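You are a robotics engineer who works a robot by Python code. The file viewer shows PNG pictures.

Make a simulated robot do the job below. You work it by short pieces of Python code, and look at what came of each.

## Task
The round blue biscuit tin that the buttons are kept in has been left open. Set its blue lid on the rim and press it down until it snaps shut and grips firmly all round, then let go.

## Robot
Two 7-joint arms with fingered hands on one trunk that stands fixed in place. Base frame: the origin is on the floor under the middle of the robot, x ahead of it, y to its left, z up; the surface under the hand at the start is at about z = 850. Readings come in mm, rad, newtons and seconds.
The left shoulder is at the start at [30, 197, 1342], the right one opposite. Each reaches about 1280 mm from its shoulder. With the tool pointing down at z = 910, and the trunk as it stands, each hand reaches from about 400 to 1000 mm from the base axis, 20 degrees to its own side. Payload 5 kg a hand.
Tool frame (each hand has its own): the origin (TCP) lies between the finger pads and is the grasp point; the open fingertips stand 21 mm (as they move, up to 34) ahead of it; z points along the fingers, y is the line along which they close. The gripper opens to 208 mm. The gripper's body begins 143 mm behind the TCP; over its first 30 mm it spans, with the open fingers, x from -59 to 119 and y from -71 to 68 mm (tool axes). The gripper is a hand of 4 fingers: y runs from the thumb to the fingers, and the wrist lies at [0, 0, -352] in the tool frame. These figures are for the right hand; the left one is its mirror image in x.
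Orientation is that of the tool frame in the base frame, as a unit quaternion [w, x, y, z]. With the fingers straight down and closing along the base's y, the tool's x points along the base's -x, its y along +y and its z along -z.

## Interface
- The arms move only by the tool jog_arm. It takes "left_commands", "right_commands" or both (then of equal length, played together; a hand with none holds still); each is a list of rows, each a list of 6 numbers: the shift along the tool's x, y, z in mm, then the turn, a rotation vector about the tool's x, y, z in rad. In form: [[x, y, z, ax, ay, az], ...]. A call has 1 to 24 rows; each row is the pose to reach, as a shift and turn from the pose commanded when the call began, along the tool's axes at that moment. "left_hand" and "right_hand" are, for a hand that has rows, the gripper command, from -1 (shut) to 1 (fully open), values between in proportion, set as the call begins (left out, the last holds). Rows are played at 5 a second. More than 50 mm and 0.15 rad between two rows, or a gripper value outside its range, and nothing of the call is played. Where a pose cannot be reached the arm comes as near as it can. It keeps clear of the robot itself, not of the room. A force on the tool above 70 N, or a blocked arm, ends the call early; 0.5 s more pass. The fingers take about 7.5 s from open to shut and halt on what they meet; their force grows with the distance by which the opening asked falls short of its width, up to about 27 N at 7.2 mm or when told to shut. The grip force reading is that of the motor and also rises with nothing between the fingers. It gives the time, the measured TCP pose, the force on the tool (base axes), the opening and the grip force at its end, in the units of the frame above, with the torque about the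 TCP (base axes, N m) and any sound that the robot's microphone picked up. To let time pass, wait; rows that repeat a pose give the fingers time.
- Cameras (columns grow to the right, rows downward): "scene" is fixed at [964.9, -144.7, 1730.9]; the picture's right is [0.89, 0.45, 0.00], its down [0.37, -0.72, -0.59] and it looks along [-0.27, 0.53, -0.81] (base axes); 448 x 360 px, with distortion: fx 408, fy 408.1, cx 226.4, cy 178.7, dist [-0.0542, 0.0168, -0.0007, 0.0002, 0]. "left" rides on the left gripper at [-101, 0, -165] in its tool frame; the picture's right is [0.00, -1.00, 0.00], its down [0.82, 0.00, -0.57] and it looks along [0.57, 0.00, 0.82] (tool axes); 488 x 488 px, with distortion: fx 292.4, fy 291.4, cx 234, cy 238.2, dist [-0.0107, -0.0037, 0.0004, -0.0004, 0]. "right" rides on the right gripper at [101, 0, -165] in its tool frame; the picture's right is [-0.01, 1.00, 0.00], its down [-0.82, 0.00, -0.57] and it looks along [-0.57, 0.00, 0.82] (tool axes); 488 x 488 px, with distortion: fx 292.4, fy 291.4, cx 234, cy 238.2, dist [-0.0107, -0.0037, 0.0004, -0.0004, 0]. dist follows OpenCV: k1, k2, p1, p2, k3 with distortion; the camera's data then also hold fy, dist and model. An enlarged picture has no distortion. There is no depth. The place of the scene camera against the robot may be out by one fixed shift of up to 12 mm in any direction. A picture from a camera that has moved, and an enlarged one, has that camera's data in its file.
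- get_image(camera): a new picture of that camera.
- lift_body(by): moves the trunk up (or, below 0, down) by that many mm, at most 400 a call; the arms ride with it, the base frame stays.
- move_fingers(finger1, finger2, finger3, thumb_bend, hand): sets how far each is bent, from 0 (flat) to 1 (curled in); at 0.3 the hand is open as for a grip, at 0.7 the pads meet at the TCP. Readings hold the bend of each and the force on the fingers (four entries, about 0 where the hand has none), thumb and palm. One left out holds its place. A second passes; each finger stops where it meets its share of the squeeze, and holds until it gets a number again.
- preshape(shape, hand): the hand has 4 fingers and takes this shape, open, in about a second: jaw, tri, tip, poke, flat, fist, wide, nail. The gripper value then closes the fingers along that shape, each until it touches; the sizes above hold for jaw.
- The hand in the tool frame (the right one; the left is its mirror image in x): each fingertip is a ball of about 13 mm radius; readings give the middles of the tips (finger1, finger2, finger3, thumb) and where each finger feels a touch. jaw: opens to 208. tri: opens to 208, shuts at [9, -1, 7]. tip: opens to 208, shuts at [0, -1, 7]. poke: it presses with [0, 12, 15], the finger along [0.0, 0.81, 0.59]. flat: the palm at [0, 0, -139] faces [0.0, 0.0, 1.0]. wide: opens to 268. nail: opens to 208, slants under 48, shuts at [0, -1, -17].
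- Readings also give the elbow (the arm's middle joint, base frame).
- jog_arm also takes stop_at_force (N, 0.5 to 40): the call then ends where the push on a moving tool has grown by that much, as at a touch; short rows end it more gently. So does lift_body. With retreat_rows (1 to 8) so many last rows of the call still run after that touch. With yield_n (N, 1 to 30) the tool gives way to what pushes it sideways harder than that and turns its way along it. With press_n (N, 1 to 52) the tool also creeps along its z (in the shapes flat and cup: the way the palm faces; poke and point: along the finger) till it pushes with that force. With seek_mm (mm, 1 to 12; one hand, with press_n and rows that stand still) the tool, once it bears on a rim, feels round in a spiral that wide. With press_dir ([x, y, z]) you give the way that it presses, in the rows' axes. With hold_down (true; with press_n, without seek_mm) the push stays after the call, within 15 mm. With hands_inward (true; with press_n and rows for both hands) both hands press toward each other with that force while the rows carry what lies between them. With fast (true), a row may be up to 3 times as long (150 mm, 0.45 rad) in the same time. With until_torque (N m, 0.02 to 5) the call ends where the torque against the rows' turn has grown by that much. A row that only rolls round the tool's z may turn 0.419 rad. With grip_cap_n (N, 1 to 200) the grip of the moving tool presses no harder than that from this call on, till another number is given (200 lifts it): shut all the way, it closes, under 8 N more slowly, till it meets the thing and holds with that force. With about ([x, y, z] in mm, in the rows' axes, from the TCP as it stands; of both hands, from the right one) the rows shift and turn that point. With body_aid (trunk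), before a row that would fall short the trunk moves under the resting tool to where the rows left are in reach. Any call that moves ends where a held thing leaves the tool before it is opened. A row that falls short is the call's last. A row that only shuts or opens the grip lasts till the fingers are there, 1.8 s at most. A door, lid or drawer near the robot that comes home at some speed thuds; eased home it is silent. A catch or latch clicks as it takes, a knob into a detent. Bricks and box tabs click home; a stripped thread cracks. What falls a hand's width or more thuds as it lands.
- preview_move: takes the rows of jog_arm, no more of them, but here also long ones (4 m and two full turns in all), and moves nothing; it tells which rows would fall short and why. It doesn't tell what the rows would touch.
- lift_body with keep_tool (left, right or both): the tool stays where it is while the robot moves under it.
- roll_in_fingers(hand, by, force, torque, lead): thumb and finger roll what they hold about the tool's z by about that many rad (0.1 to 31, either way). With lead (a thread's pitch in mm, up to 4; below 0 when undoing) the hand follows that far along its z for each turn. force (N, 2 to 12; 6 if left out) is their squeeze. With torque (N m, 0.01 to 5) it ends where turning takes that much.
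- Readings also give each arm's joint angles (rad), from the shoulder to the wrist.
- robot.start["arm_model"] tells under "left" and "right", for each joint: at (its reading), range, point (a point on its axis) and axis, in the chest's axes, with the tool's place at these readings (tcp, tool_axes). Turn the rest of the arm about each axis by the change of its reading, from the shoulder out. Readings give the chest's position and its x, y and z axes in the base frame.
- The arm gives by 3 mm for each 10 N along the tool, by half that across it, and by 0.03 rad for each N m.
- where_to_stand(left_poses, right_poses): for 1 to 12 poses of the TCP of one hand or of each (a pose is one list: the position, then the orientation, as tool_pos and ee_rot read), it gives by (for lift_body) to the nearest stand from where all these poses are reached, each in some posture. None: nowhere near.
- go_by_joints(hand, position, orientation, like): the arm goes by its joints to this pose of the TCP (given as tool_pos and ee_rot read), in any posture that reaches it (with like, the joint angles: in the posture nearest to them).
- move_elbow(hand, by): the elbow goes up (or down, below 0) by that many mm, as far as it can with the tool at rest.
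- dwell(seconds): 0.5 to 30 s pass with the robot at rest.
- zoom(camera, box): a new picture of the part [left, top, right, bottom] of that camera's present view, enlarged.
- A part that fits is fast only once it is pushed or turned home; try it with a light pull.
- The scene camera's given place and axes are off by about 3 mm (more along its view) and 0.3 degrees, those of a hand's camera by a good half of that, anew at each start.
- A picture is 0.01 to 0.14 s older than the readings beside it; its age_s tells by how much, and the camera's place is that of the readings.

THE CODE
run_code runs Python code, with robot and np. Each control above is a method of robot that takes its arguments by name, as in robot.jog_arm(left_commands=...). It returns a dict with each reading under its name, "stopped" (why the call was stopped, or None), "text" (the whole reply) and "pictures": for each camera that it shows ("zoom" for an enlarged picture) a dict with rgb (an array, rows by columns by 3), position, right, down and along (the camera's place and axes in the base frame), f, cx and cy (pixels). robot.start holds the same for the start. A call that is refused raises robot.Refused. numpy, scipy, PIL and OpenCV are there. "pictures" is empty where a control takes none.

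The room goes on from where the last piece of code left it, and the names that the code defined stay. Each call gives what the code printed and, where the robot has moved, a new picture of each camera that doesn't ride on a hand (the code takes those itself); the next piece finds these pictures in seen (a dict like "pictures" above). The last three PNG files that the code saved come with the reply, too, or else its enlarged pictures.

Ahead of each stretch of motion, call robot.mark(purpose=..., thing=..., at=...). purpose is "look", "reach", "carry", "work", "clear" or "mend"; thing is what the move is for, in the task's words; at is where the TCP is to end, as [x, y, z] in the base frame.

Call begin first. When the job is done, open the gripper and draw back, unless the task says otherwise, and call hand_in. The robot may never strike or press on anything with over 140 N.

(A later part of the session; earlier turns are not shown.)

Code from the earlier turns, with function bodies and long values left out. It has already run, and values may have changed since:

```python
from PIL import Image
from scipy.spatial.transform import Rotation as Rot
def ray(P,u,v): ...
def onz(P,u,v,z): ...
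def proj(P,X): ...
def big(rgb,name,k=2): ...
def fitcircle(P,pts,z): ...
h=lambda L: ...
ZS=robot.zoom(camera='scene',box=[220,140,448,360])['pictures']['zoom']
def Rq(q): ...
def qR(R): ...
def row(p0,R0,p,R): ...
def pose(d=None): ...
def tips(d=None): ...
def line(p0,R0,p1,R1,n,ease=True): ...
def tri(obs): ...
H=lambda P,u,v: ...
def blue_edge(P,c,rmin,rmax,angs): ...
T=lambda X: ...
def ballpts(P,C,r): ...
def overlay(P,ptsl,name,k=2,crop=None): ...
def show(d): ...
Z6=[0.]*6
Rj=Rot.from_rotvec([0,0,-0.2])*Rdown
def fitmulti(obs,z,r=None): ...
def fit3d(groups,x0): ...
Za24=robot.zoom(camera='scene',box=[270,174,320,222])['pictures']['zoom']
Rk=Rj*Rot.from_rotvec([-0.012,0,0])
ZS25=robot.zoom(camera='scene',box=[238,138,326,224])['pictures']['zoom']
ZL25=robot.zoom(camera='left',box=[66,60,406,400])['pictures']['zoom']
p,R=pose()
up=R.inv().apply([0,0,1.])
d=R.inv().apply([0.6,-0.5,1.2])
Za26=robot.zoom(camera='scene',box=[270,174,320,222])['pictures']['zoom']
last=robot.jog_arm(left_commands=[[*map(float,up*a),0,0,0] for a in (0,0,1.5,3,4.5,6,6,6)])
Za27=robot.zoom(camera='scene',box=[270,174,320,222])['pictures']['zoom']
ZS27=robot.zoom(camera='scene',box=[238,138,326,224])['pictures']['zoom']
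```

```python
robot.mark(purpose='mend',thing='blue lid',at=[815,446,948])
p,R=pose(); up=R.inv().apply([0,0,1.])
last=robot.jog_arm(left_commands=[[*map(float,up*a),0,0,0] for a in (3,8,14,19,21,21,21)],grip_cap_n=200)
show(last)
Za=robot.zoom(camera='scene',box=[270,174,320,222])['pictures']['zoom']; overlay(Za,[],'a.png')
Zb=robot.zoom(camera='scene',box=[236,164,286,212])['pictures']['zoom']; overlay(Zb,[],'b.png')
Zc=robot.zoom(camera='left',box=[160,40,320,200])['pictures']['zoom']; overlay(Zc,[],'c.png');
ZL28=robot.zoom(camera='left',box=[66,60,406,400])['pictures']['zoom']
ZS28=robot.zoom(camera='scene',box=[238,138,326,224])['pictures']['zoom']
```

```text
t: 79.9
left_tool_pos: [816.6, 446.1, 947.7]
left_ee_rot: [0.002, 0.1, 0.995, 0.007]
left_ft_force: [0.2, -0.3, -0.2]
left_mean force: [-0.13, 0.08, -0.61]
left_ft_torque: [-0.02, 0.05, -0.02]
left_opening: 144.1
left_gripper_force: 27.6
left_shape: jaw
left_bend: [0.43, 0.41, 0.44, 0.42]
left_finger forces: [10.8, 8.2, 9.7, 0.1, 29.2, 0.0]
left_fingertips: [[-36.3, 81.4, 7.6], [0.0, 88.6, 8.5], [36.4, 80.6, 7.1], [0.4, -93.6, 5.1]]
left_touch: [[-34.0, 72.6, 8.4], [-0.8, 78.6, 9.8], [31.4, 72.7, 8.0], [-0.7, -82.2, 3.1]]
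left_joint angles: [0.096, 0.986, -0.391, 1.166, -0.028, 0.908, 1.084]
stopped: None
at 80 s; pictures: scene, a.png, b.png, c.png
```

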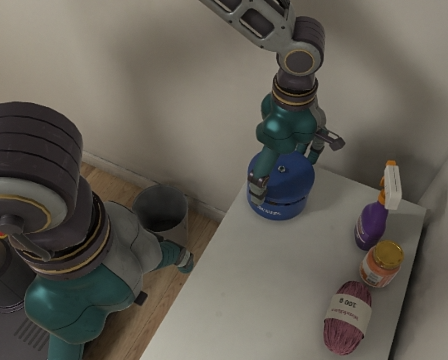

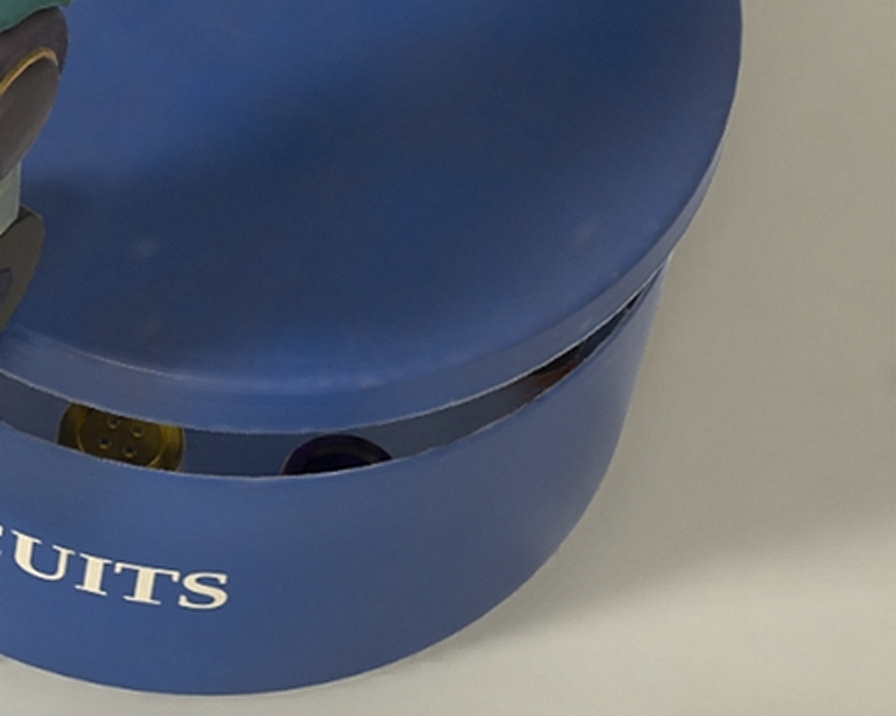

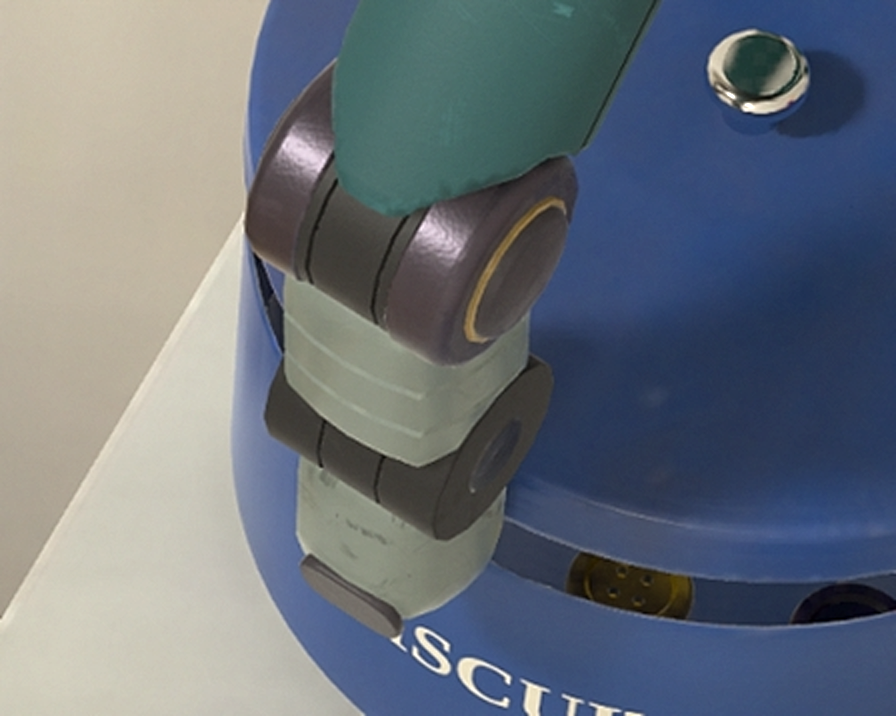

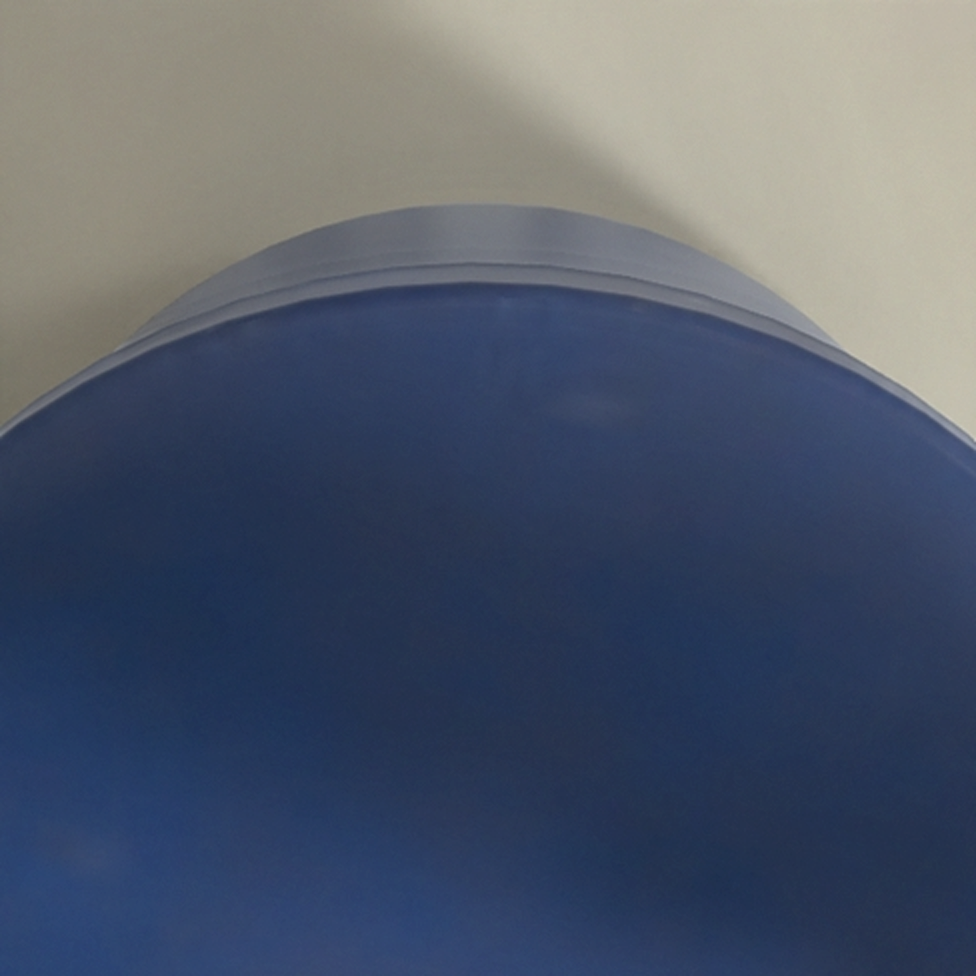

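```python
lb=[(Za,h([(0,371),(70,401),(160,423),(270,434),(370,428),(470,401),(560,357),(630,297),(670,250)])),(Zb,h([(258,250),(275,293)]))]
tr=[(Za,h([(0,423),(60,446),(150,468),(250,477),(350,470),(450,441),(540,394),(600,346)])),(Zb,h([(256,285),(280,346)]))]
tb=[(Za,h([(0,657),(100,685),(200,695),(300,687),(400,660),(480,617),(550,558),(600,488)])),(Zb,h([(235,485),(258,565),(300,638),(360,710)]))]
tbh=[(Zc,h([(150,320),(220,271),(310,231),(400,209),(480,204),(570,211),(660,233),(750,274),(820,325)]))]
lbh=[(Zc,h([(10,420),(110,355),(200,312),(300,281),(400,266),(480,263),(600,272),(700,296),(800,334),(880,375),(960,430)]))]
print('tin',fitmulti(tb,850),fitmulti(tr,917.2),fitmulti(tbh,850,78.8))
for z in (932,933,934): print(z,fitmulti(lb,z),fitmulti(lbh,z,80.3))
print('knob scene',[onz(*H(Zb,761,64),z).round(1) for z in (959,960,961)])
```

```text
tin (array([813.5, 443. ,  79. ]), np.float64(0.62)) (array([813.1, 442.8,  78.5]), np.float64(0.37)) (array([814.4, 441.9,  80. ]), np.float64(0.18))
932 (array([813.6, 444.2,  80.9]), np.float64(0.31)) (array([815.5, 442.3,  80. ]), np.float64(0.22))
933 (array([813.8, 443.5,  80.8]), np.float64(0.31)) (array([815.5, 442.3,  80. ]), np.float64(0.17))
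934 (array([814. , 442.7,  80.7]), np.float64(0.31)) (array([815.6, 442.3,  80. ]), np.float64(0.14))
knob scene [array([813.8, 444.8, 959. ]), array([814., 444., 960.]), array([814.2, 443.3, 961. ])]
at 80 s; pictures: none, as the robot has not moved
```

```python
def brief(d): print(d['t'],d['left_tool_pos'],d['left_ee_rot'],'F',d['left_ft_force'],'mean',d.get('left_mean force'),'T',d['left_ft_torque'],[x for x in d['text'].split('\n') if x.startswith(('heard','left_touch'))],(d['stopped'] or '')[:70])
p,R=pose()
robot.mark(purpose='carry',thing='blue lid',at=[816,446,921])
d=R.inv().apply([-0.7,-0.5,0]);dn=R.inv().apply([0,0,-1.])
rows=[[*map(float,d+dn*a),0,0,0] for a in (4,9,13,17,20,22.5,24,25,26,27,28,29,30,31)]
last=robot.jog_arm(left_commands=rows,stop_at_force=2.5); brief(last)
assert last['left_tool_pos'][2]<925
Za29=robot.zoom(camera='scene',box=[270,174,320,222])['pictures']['zoom']
robot.mark(purpose='work',thing='blue lid',at=[816,446,920])
last=robot.jog_arm(left_commands=[Z6]*5,press_n=10); brief(last)
Za30=robot.zoom(camera='scene',box=[270,174,320,222])['pictures']['zoom']
last=robot.jog_arm(left_commands=[Z6]*8,press_n=26); brief(last)
Za31=robot.zoom(camera='scene',box=[270,174,320,222])['pictures']['zoom']
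Image.fromarray(np.hstack([overlay(Z,[],None,3,(20,190,150,358)) for Z in (Za29,Za30,Za31)])).save('a.png')
```

```text
82.9 [812.8, 444.8, 920.6] [0.002, 0.1, 0.995, 0.007] F [0.9, 0.5, 1.7] mean None T [-0.01, 0.07, 0.0] ['left_touch: [[-33.9, 73.5, 8.3], [0.2, 78.7, 9.0], [31.6, 71.7, 8.2], [-0.3, -82.0, 2.1]]'] stopped in row 13 (left hand): the force on the tool changed by as muc
84.1 [814.3, 446.4, 919.6] [0.002, 0.1, 0.995, 0.007] F [0.5, -0.7, 8.7] mean [-0.19, -0.55, 6.05] T [0.0, 0.04, 0.0] ['left_touch: [[-34.1, 72.4, 7.6], [0.6, 79.2, 8.0], [31.3, 71.6, 8.2], [0.4, -81.9, 2.6]]', 'heard: snap'] 
85.9 [815.6, 446.4, 918.6] [0.002, 0.1, 0.995, 0.006] F [-4.3, 0.0, 25.5] mean [-2.95, 0.2, 22.66] T [-0.05, 0.12, -0.03] ['left_touch: [[-33.9, 72.1, 8.3], [0.2, 78.4, 8.5], [31.5, 71.7, 7.6], [-0.5, -81.4, 3.1]]']
at 86 s; pictures: scene, a.png
```

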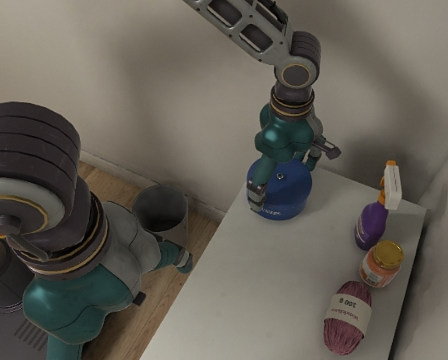

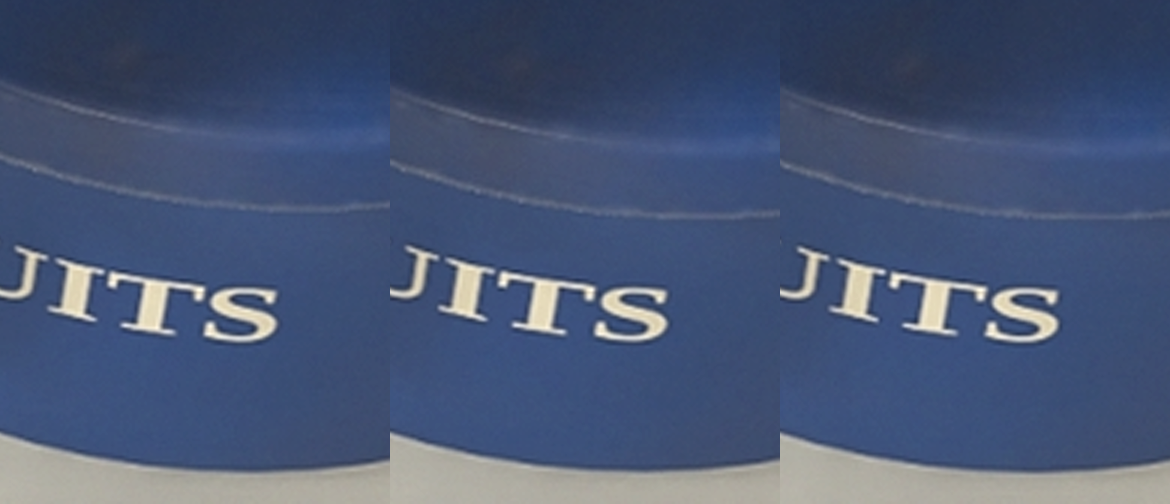

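```python
p,R=pose(); up=R.inv().apply([0,0,1.])
U=lambda L:[[*map(float,up*a),0,0,0] for a in L]
robot.mark(purpose='work',thing='blue lid',at=[815,446,921])
last=robot.jog_arm(left_commands=U((3,6,9,11,12,12,12,12)),grip_cap_n=12); brief(last)
pics=[]
for i in range(8):
    f=last['left_mean force'][2]
    if f<-1.15 or 'heard' in last['text'] or last['stopped']: break
    s=float(np.clip((f+1.0)/2.2,0.4,2.0))
    last=robot.jog_arm(left_commands=U((s,)*5)); print(s,end=' ');brief(last)
    pics.append(robot.zoom(camera='scene',box=[270,174,320,222])['pictures']['zoom'])
Image.fromarray(np.hstack([overlay(Z,[],None,3,(20,190,150,358)) for Z in [Za31]+pics[-2:]])).save('a.png')
```

```text
87.6 [814.9, 445.7, 920.3] [0.002, 0.1, 0.995, 0.007] F [0.4, -1.0, 2.3] mean [0.3, -0.31, 2.58] T [0.04, 0.05, -0.01] ['left_touch: [[-34.3, 72.0, 8.2], [0.1, 78.2, 7.9], [31.7, 70.6, 8.1], [-0.1, -81.9, 3.8]]'] 
1.6272727272727272 88.7 [813.2, 445.7, 920.5] [0.001, 0.1, 0.995, 0.007] F [-0.3, -0.2, -1.7] mean [0.0, -0.09, -0.98] T [0.02, 0.07, 0.02] ['left_touch: [[-33.9, 71.9, 7.9], [-0.5, 78.8, 8.1], [31.6, 70.8, 8.2], [0.0, -82.2, 4.0]]'] 
0.4 89.8 [813.3, 445.8, 920.5] [0.001, 0.1, 0.995, 0.007] F [0.2, -0.3, -1.1] mean [-0.26, -0.22, -1.59] T [0.04, 0.03, 0.05] ['left_touch: [[-34.0, 71.7, 8.2], [-0.9, 78.7, 7.6], [31.9, 71.7, 7.9], [0.0, -82.1, 3.1]]']
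at 90 s; pictures: scene, a.png
```

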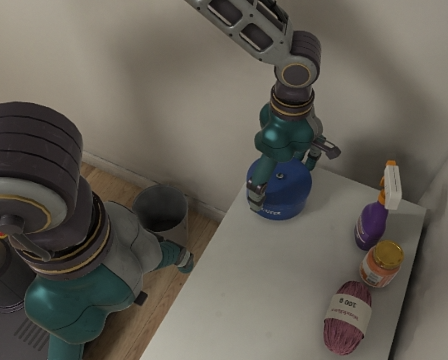

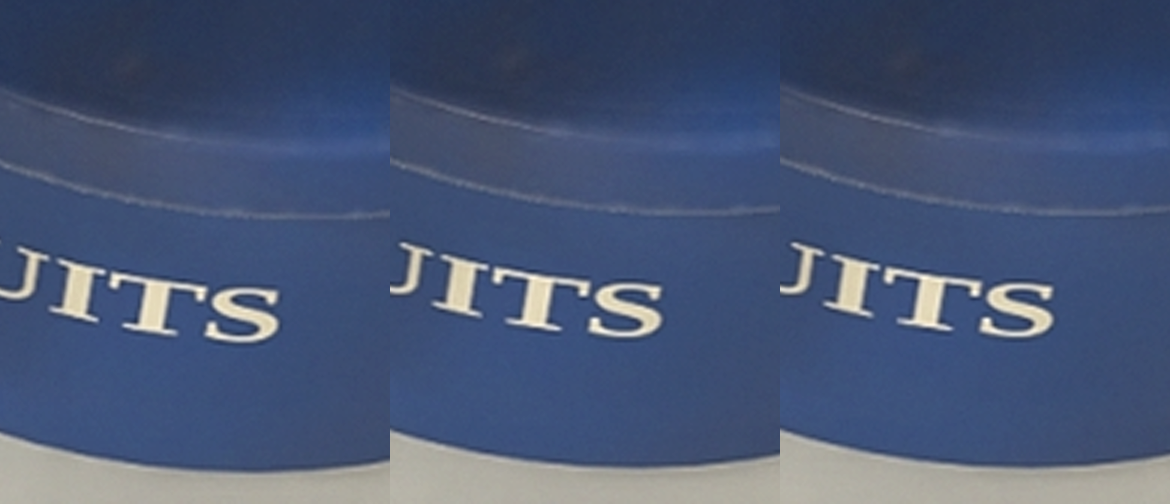

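```python
pics=[]
for i in range(4):
    last=robot.jog_arm(left_commands=U((0.5,)*5)); brief(last)
    pics.append(robot.zoom(camera='scene',box=[270,174,320,222])['pictures']['zoom'])
    if 'heard' in last['text'] or last['stopped']: break
Image.fromarray(np.hstack([overlay(Z,[],None,3,(20,190,130,358)) for Z in pics])).save('a.png')
```

```text
90.9 [814.3, 446.1, 920.6] [0.001, 0.1, 0.995, 0.007] F [-0.7, 0.5, -1.9] mean [-0.07, -0.26, -1.97] T [0.04, 0.03, 0.0] ['left_touch: [[-33.3, 72.9, 8.2], [0.8, 79.3, 7.5], [32.0, 72.2, 8.6], [0.2, -82.0, 2.4]]'] 
92.0 [813.8, 446.2, 920.6] [0.001, 0.1, 0.995, 0.007] F [-1.3, 0.1, -2.6] mean [-0.06, -0.14, -1.96] T [0.04, 0.0, 0.0] ['left_touch: [[-33.3, 71.9, 7.7], [0.7, 79.1, 7.8], [32.5, 72.7, 8.6], [0.0, -81.7, 3.3]]'] 
93.1 [813.8, 446.2, 920.6] [0.001, 0.1, 0.995, 0.007] F [-0.5, 0.2, -2.1] mean [0.06, 0.03, -2.12] T [0.01, 0.01, 0.0] ['left_touch: [[-34.2, 71.4, 8.3], [-0.2, 78.4, 7.5], [32.5, 72.4, 7.8], [0.3, -82.6, 2.8]]'] 
94.2 [812.8, 446.1, 921.6] [0.002, 0.1, 0.995, 0.007] F [0.2, 0.2, 0.1] mean [0.19, -0.05, -0.34] T [-0.04, 0.06, -0.01] ['left_touch: [[-33.7, 71.4, 7.9], [-0.4, 78.8, 8.0], [32.6, 72.8, 8.2], [-0.2, -81.9, 3.1]]', 'heard: pop']
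at 94 s; pictures: scene, a.png
```

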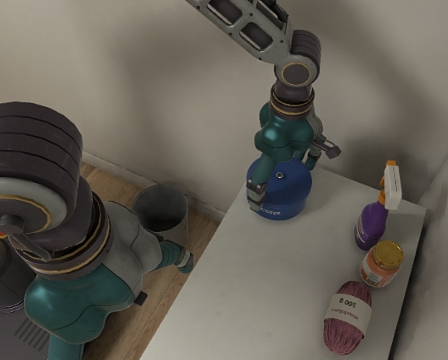

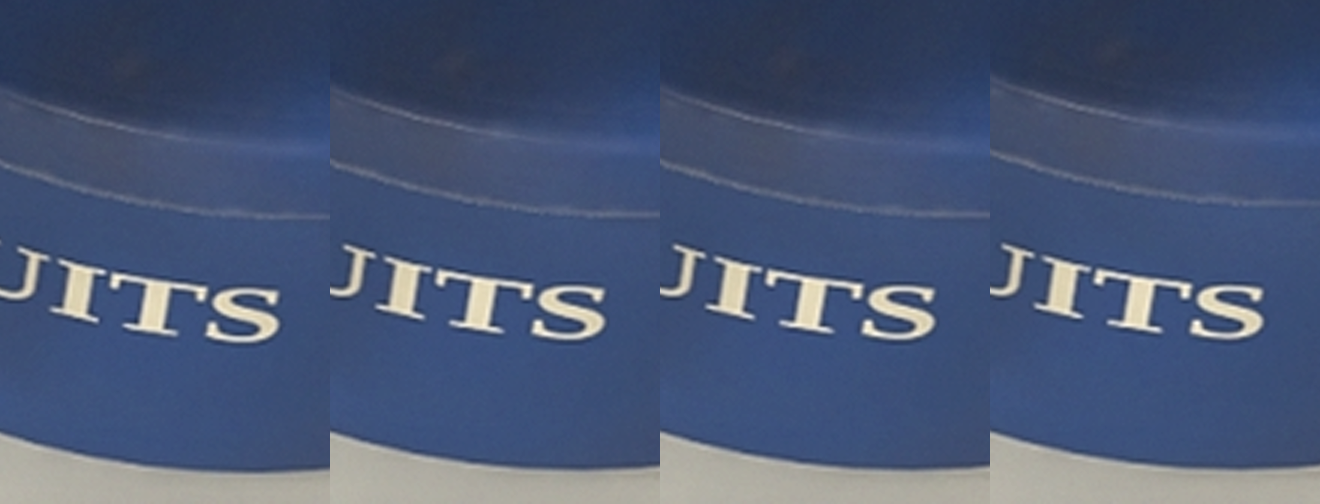

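```python
robot.mark(purpose='mend',thing='blue lid',at=[814,446,944])
p,R=pose(); up=R.inv().apply([0,0,1.])
last=robot.jog_arm(left_commands=U((3,9,15,20,23)),grip_cap_n=200); brief(last)
Za=robot.zoom(camera='scene',box=[270,174,320,222])['pictures']['zoom']; overlay(Za,[],'a.png')
Zb=robot.zoom(camera='scene',box=[236,164,286,212])['pictures']['zoom']; overlay(Zb,[],'b.png')
Zc=robot.zoom(camera='left',box=[160,40,320,200])['pictures']['zoom']; overlay(Zc,[],'c.png');
```

```text
95.7 [814.9, 446.5, 946.0] [0.002, 0.1, 0.995, 0.007] F [0.4, -0.1, -1.2] mean None T [0.04, 0.01, 0.05] ['left_touch: [[-34.8, 73.5, 7.9], [-0.6, 79.0, 8.3], [31.7, 72.2, 7.6], [-0.5, -81.4, 3.1]]']
at 96 s; pictures: scene, a.png, b.png, c.png
```

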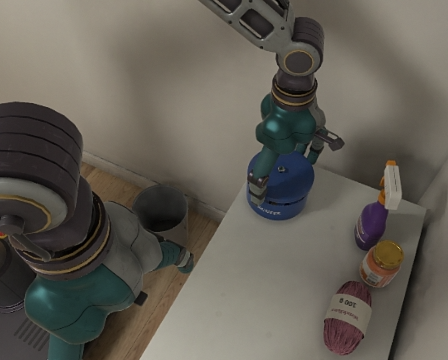

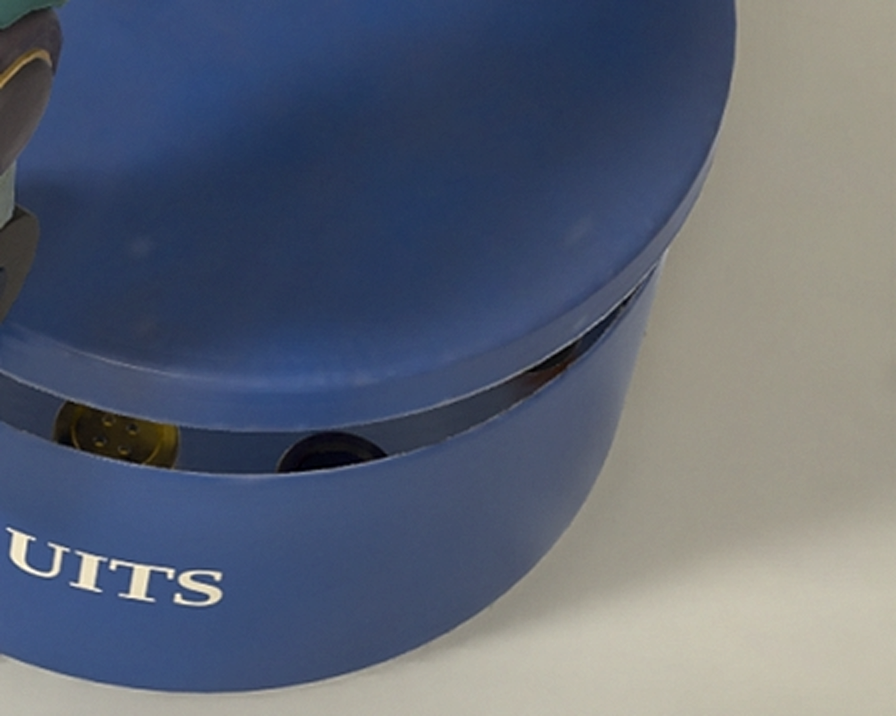

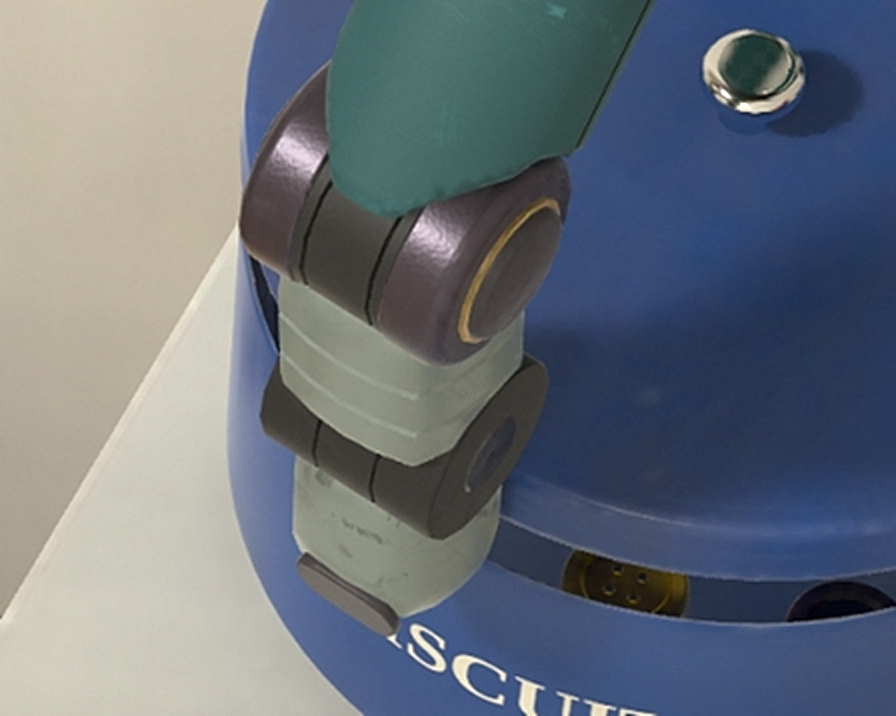

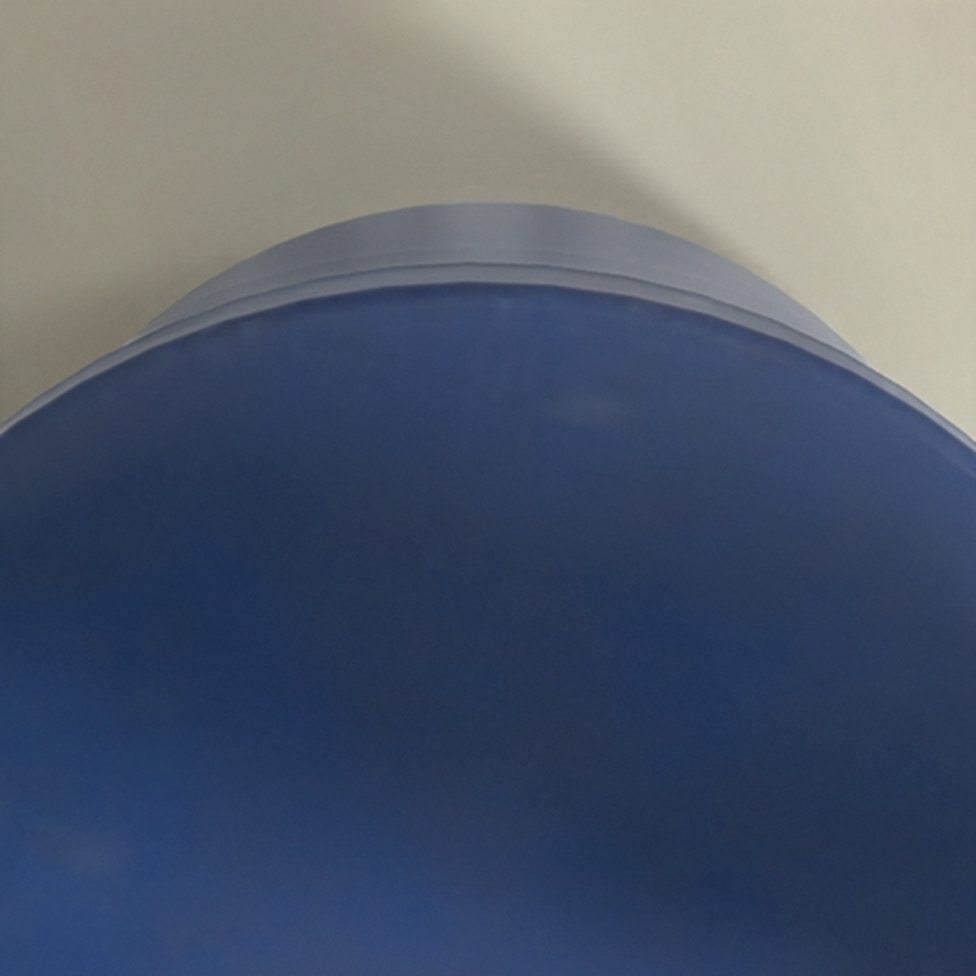

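```python
p,R=pose()
robot.mark(purpose='carry',thing='blue lid',at=[814,446,921])
d=R.inv().apply([-0.4,-0.8,0]);dn=R.inv().apply([0,0,-1.])
rows=[[*map(float,d+dn*a),0,0,0] for a in (4,9,13,17,20,22.5,24,25.5,27,28.5,30)]
last=robot.jog_arm(left_commands=rows,stop_at_force=2.5); brief(last)
assert last['left_tool_pos'][2]<925
robot.mark(purpose='work',thing='blue lid',at=[814,446,919])
last=robot.jog_arm(left_commands=[Z6]*10,press_n=30); brief(last)
Za32=robot.zoom(camera='scene',box=[270,174,320,222])['pictures']['zoom']
Image.fromarray(np.hstack([overlay(Z,[],None,3,(20,190,150,358)) for Z in (Za29,Za31,Za32)])).save('a.png')
```

```text
98.1 [814.7, 444.6, 921.0] [0.001, 0.1, 0.995, 0.007] F [-0.1, 0.4, 1.2] mean None T [0.02, 0.04, 0.03] ['left_touch: [[-34.1, 72.2, 7.1], [-0.4, 79.5, 7.7], [32.5, 72.3, 7.7], [-0.7, -80.6, 2.8]]'] stopped in row 9 (left hand): the force on the tool changed by as much
100.2 [814.7, 446.3, 918.0] [0.003, 0.1, 0.995, 0.007] F [-5.9, 0.3, 29.5] mean [-4.06, 0.07, 23.81] T [-0.04, 0.1, -0.02] ['left_touch: [[-34.3, 72.0, 8.4], [-0.3, 79.4, 8.1], [32.1, 71.9, 8.2], [0.2, -81.5, 3.3]]', 'heard: snap']
at 100 s; pictures: scene, a.png
```

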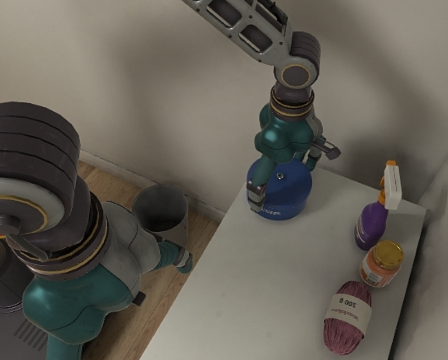

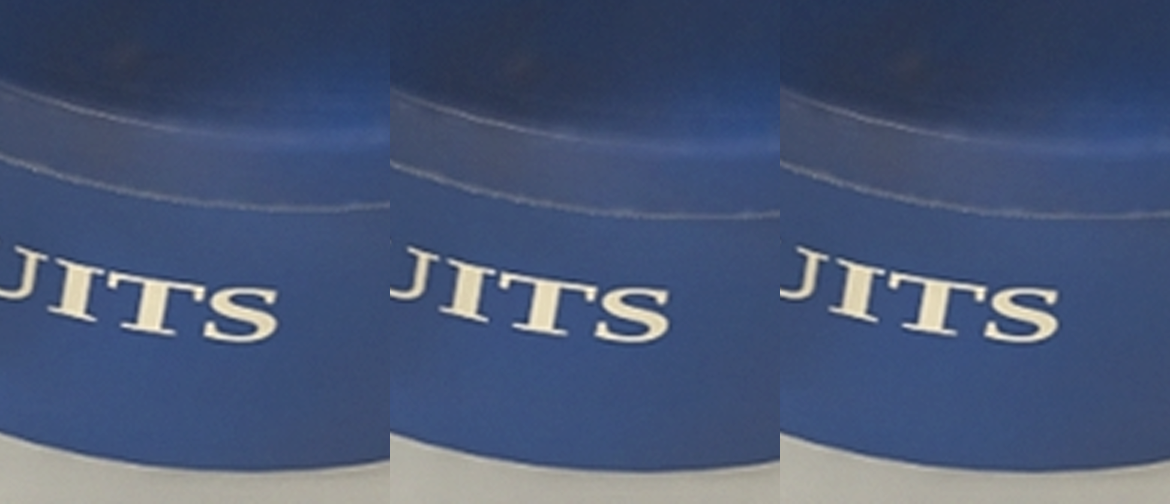

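```python
p,R=pose(); up=R.inv().apply([0,0,1.])
robot.mark(purpose='work',thing='blue lid',at=[814,446,920])
last=robot.jog_arm(left_commands=U((3,7,11,13,14,14,14,14)),grip_cap_n=12); brief(last)
for i in range(4):
    f=last['left_mean force'][2]
    if f<-1.1 or 'heard' in last['text'] or last['stopped']: break
    s=float(np.clip((f+1.2)/2.2,0.3,2.2))
    last=robot.jog_arm(left_commands=U((s,)*5)); print(round(s,2),end=' ');brief(last)
Za33=robot.zoom(camera='scene',box=[270,174,320,222])['pictures']['zoom']
Image.fromarray(np.hstack([overlay(Z,[],None,3,(20,190,150,358)) for Z in (Za29,Za32,Za33)])).save('a.png')
```

```text
101.9 [815.7, 446.0, 920.2] [0.002, 0.1, 0.995, 0.007] F [0.1, -1.0, 1.6] mean [0.45, 0.06, 1.39] T [0.03, -0.03, -0.02] ['left_touch: [[-33.9, 71.3, 8.8], [0.1, 77.9, 7.9], [32.1, 72.4, 8.2], [0.0, -81.9, 2.7]]'] 
1.18 103.0 [814.3, 446.1, 920.0] [0.002, 0.1, 0.995, 0.007] F [-0.4, 0.3, -1.7] mean [0.37, -0.1, -0.21] T [0.03, -0.01, -0.01] ['left_touch: [[-33.5, 71.8, 8.3], [-0.3, 79.2, 8.6], [31.8, 72.0, 8.1], [-0.3, -82.2, 2.1]]'] 
0.45 104.1 [814.6, 446.0, 920.0] [0.002, 0.1, 0.995, 0.007] F [-0.6, 0.9, -2.2] mean [-0.46, 0.1, -1.45] T [0.02, -0.01, 0.0] ['left_touch: [[-35.0, 72.4, 8.9], [0.3, 79.1, 8.1], [32.0, 72.0, 8.7], [-0.4, -82.3, 3.0]]']
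at 104 s; pictures: scene, a.png
```

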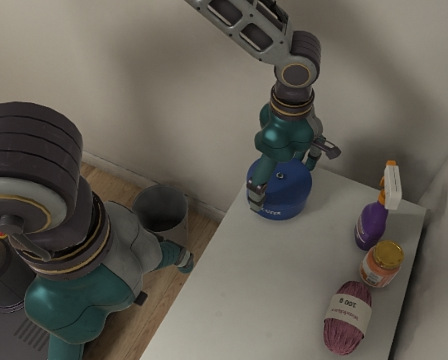

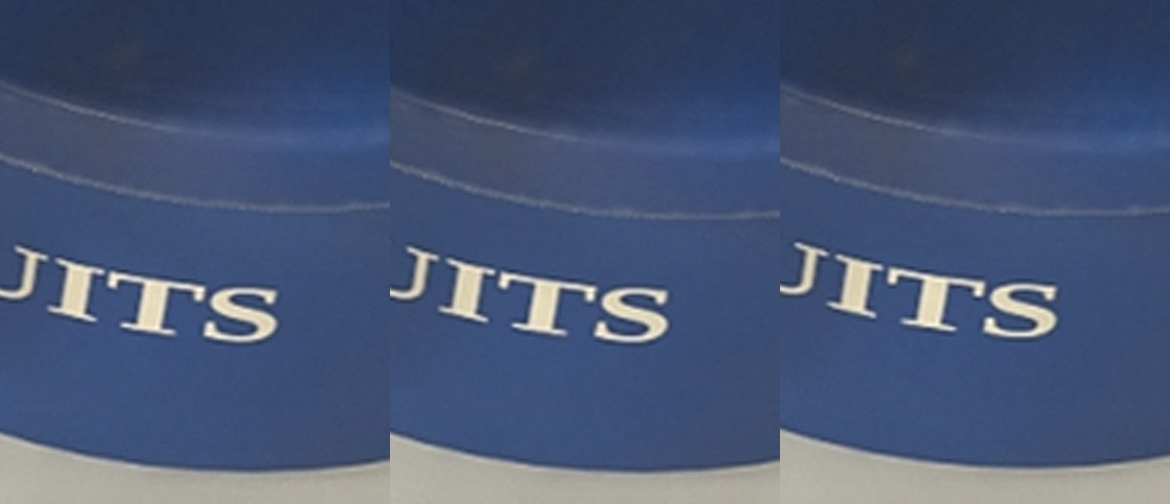

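```python
robot.mark(purpose='clear',thing='blue lid',at=[740,440,1080])
last=robot.jog_arm(left_commands=U((-1.5,))); brief(last)
last=robot.jog_arm(left_commands=[Z6]*4,left_hand=1); brief(last); print(last['left_opening'],last['left_finger forces'])
assert last['stopped'] is None and 'heard' not in last['text'] and last['left_opening']>168 and max(last['left_finger forces'])<0.5
p,R=pose(); tg=np.array([740,440,1080.])
n=10; s=np.arange(1,n+1)/n; s=0.5*s+0.5*(3*s**2-2*s**3)
B=[p,p+[0,0,70],p+[0,0,130],tg]
path=[(1-a)**3*B[0]+3*a*(1-a)**2*B[1]+3*a*a*(1-a)*B[2]+a**3*B[3] for a in s]
last=robot.jog_arm(left_commands=[[float(v) for v in row(p,R,q,R)] for q in path]); show(last)
ZF=robot.zoom(camera='scene',box=[238,144,326,228])['pictures']['zoom']; overlay(ZF,[],'a.png')
Za34=robot.zoom(camera='scene',box=[270,174,320,222])['pictures']['zoom']
Image.fromarray(np.hstack([overlay(Z,[],None,3,(20,190,150,358)) for Z in (Za29,Za32,Za34)])).save('b.png')
ZE=robot.zoom(camera='scene',box=[220,140,448,360])['pictures']['zoom']
Image.fromarray(np.hstack([ZS['rgb'],ZE['rgb']])).save('c.png')
```

```text
104.7 [815.5, 446.3, 919.6] [0.002, 0.1, 0.995, 0.007] F [0.0, 0.2, 1.8] mean None T [-0.02, -0.03, -0.04] ['left_touch: [[-34.5, 71.9, 7.8], [0.5, 78.5, 7.9], [32.1, 71.8, 8.1], [0.1, -82.3, 3.1]]'] 
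107.0 [815.8, 446.8, 918.2] [0.002, 0.1, 0.995, 0.007] F [-0.1, 0.2, -0.1] mean [0.1, -0.37, 0.59] T [0.0, 0.02, 0.0] [] 
207.0 [0.0, 0.0, 0.0, 0.0, 0.0, 0.1]
t: 109.5
left_tool_pos: [739.7, 438.3, 1081.0]
left_ee_rot: [0.004, 0.1, 0.995, 0.007]
left_ft_force: [1.0, -0.8, 0.2]
left_ft_torque: [-0.02, 0.04, 0.0]
left_opening: 207.0
left_gripper_force: 0.1
left_shape: jaw
left_bend: [0.3, 0.3, 0.3, 0.29]
left_finger forces: [0.0, 0.0, 0.0, 0.1, 0.1, 0.0]
left_fingertips: [[-37.4, 116.7, 7.8], [0.3, 116.9, 9.2], [37.0, 116.8, 8.0], [0.4, -120.1, 5.2]]
left_joint angles: [-0.03, 0.688, -0.454, 1.454, -0.075, 0.925, 1.098]
stopped: None
at 110 s; pictures: scene, a.png, b.png, c.png
```

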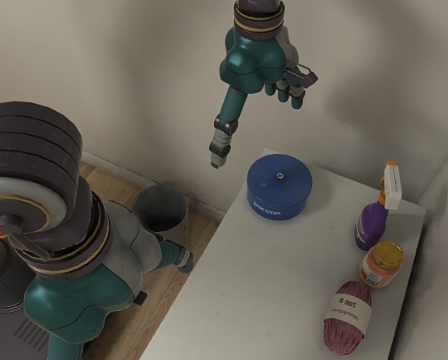

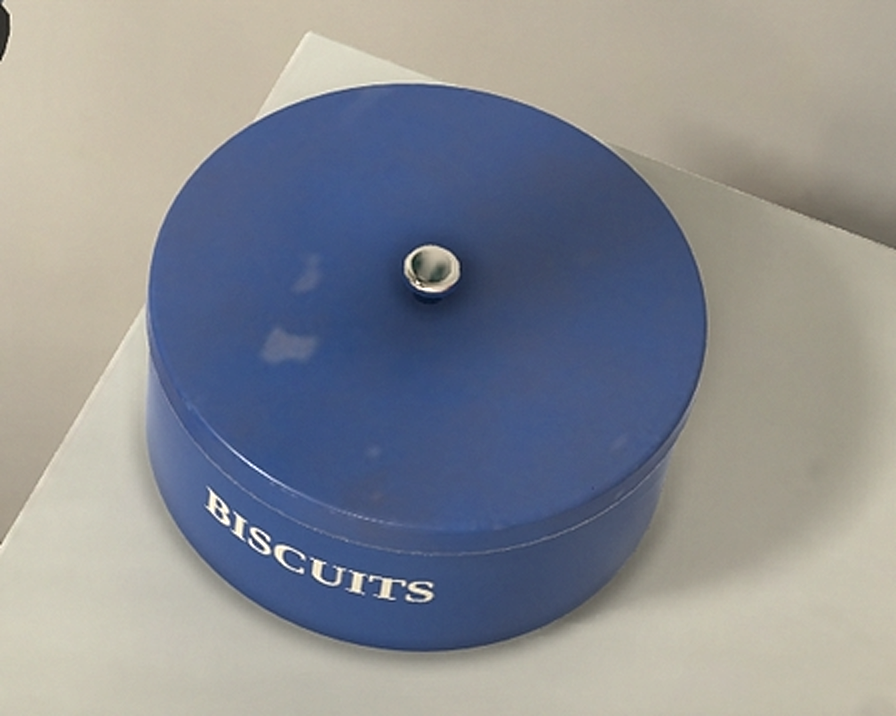

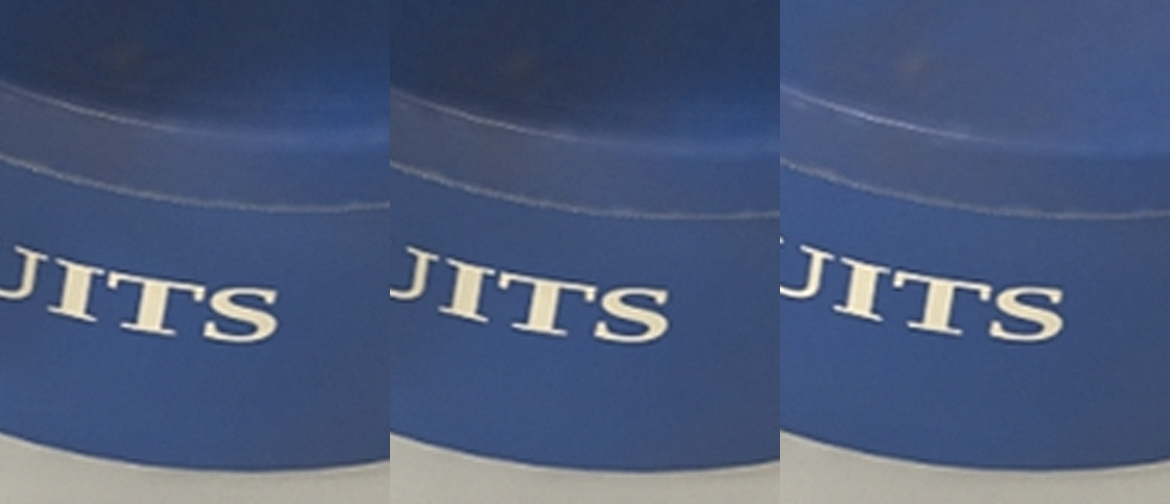

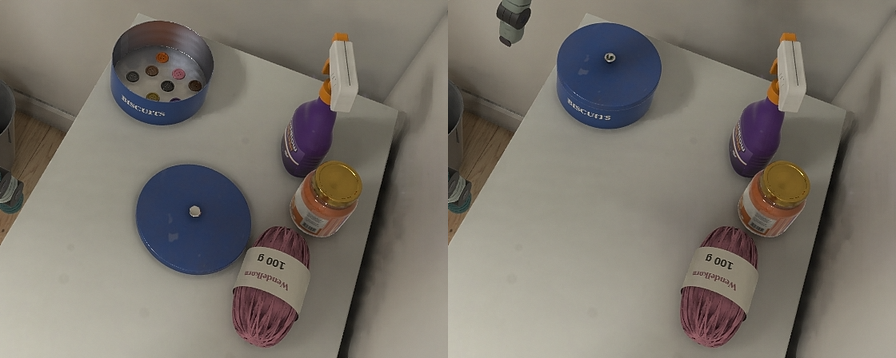

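Request:
hand_in()

```text
Handed in.
```

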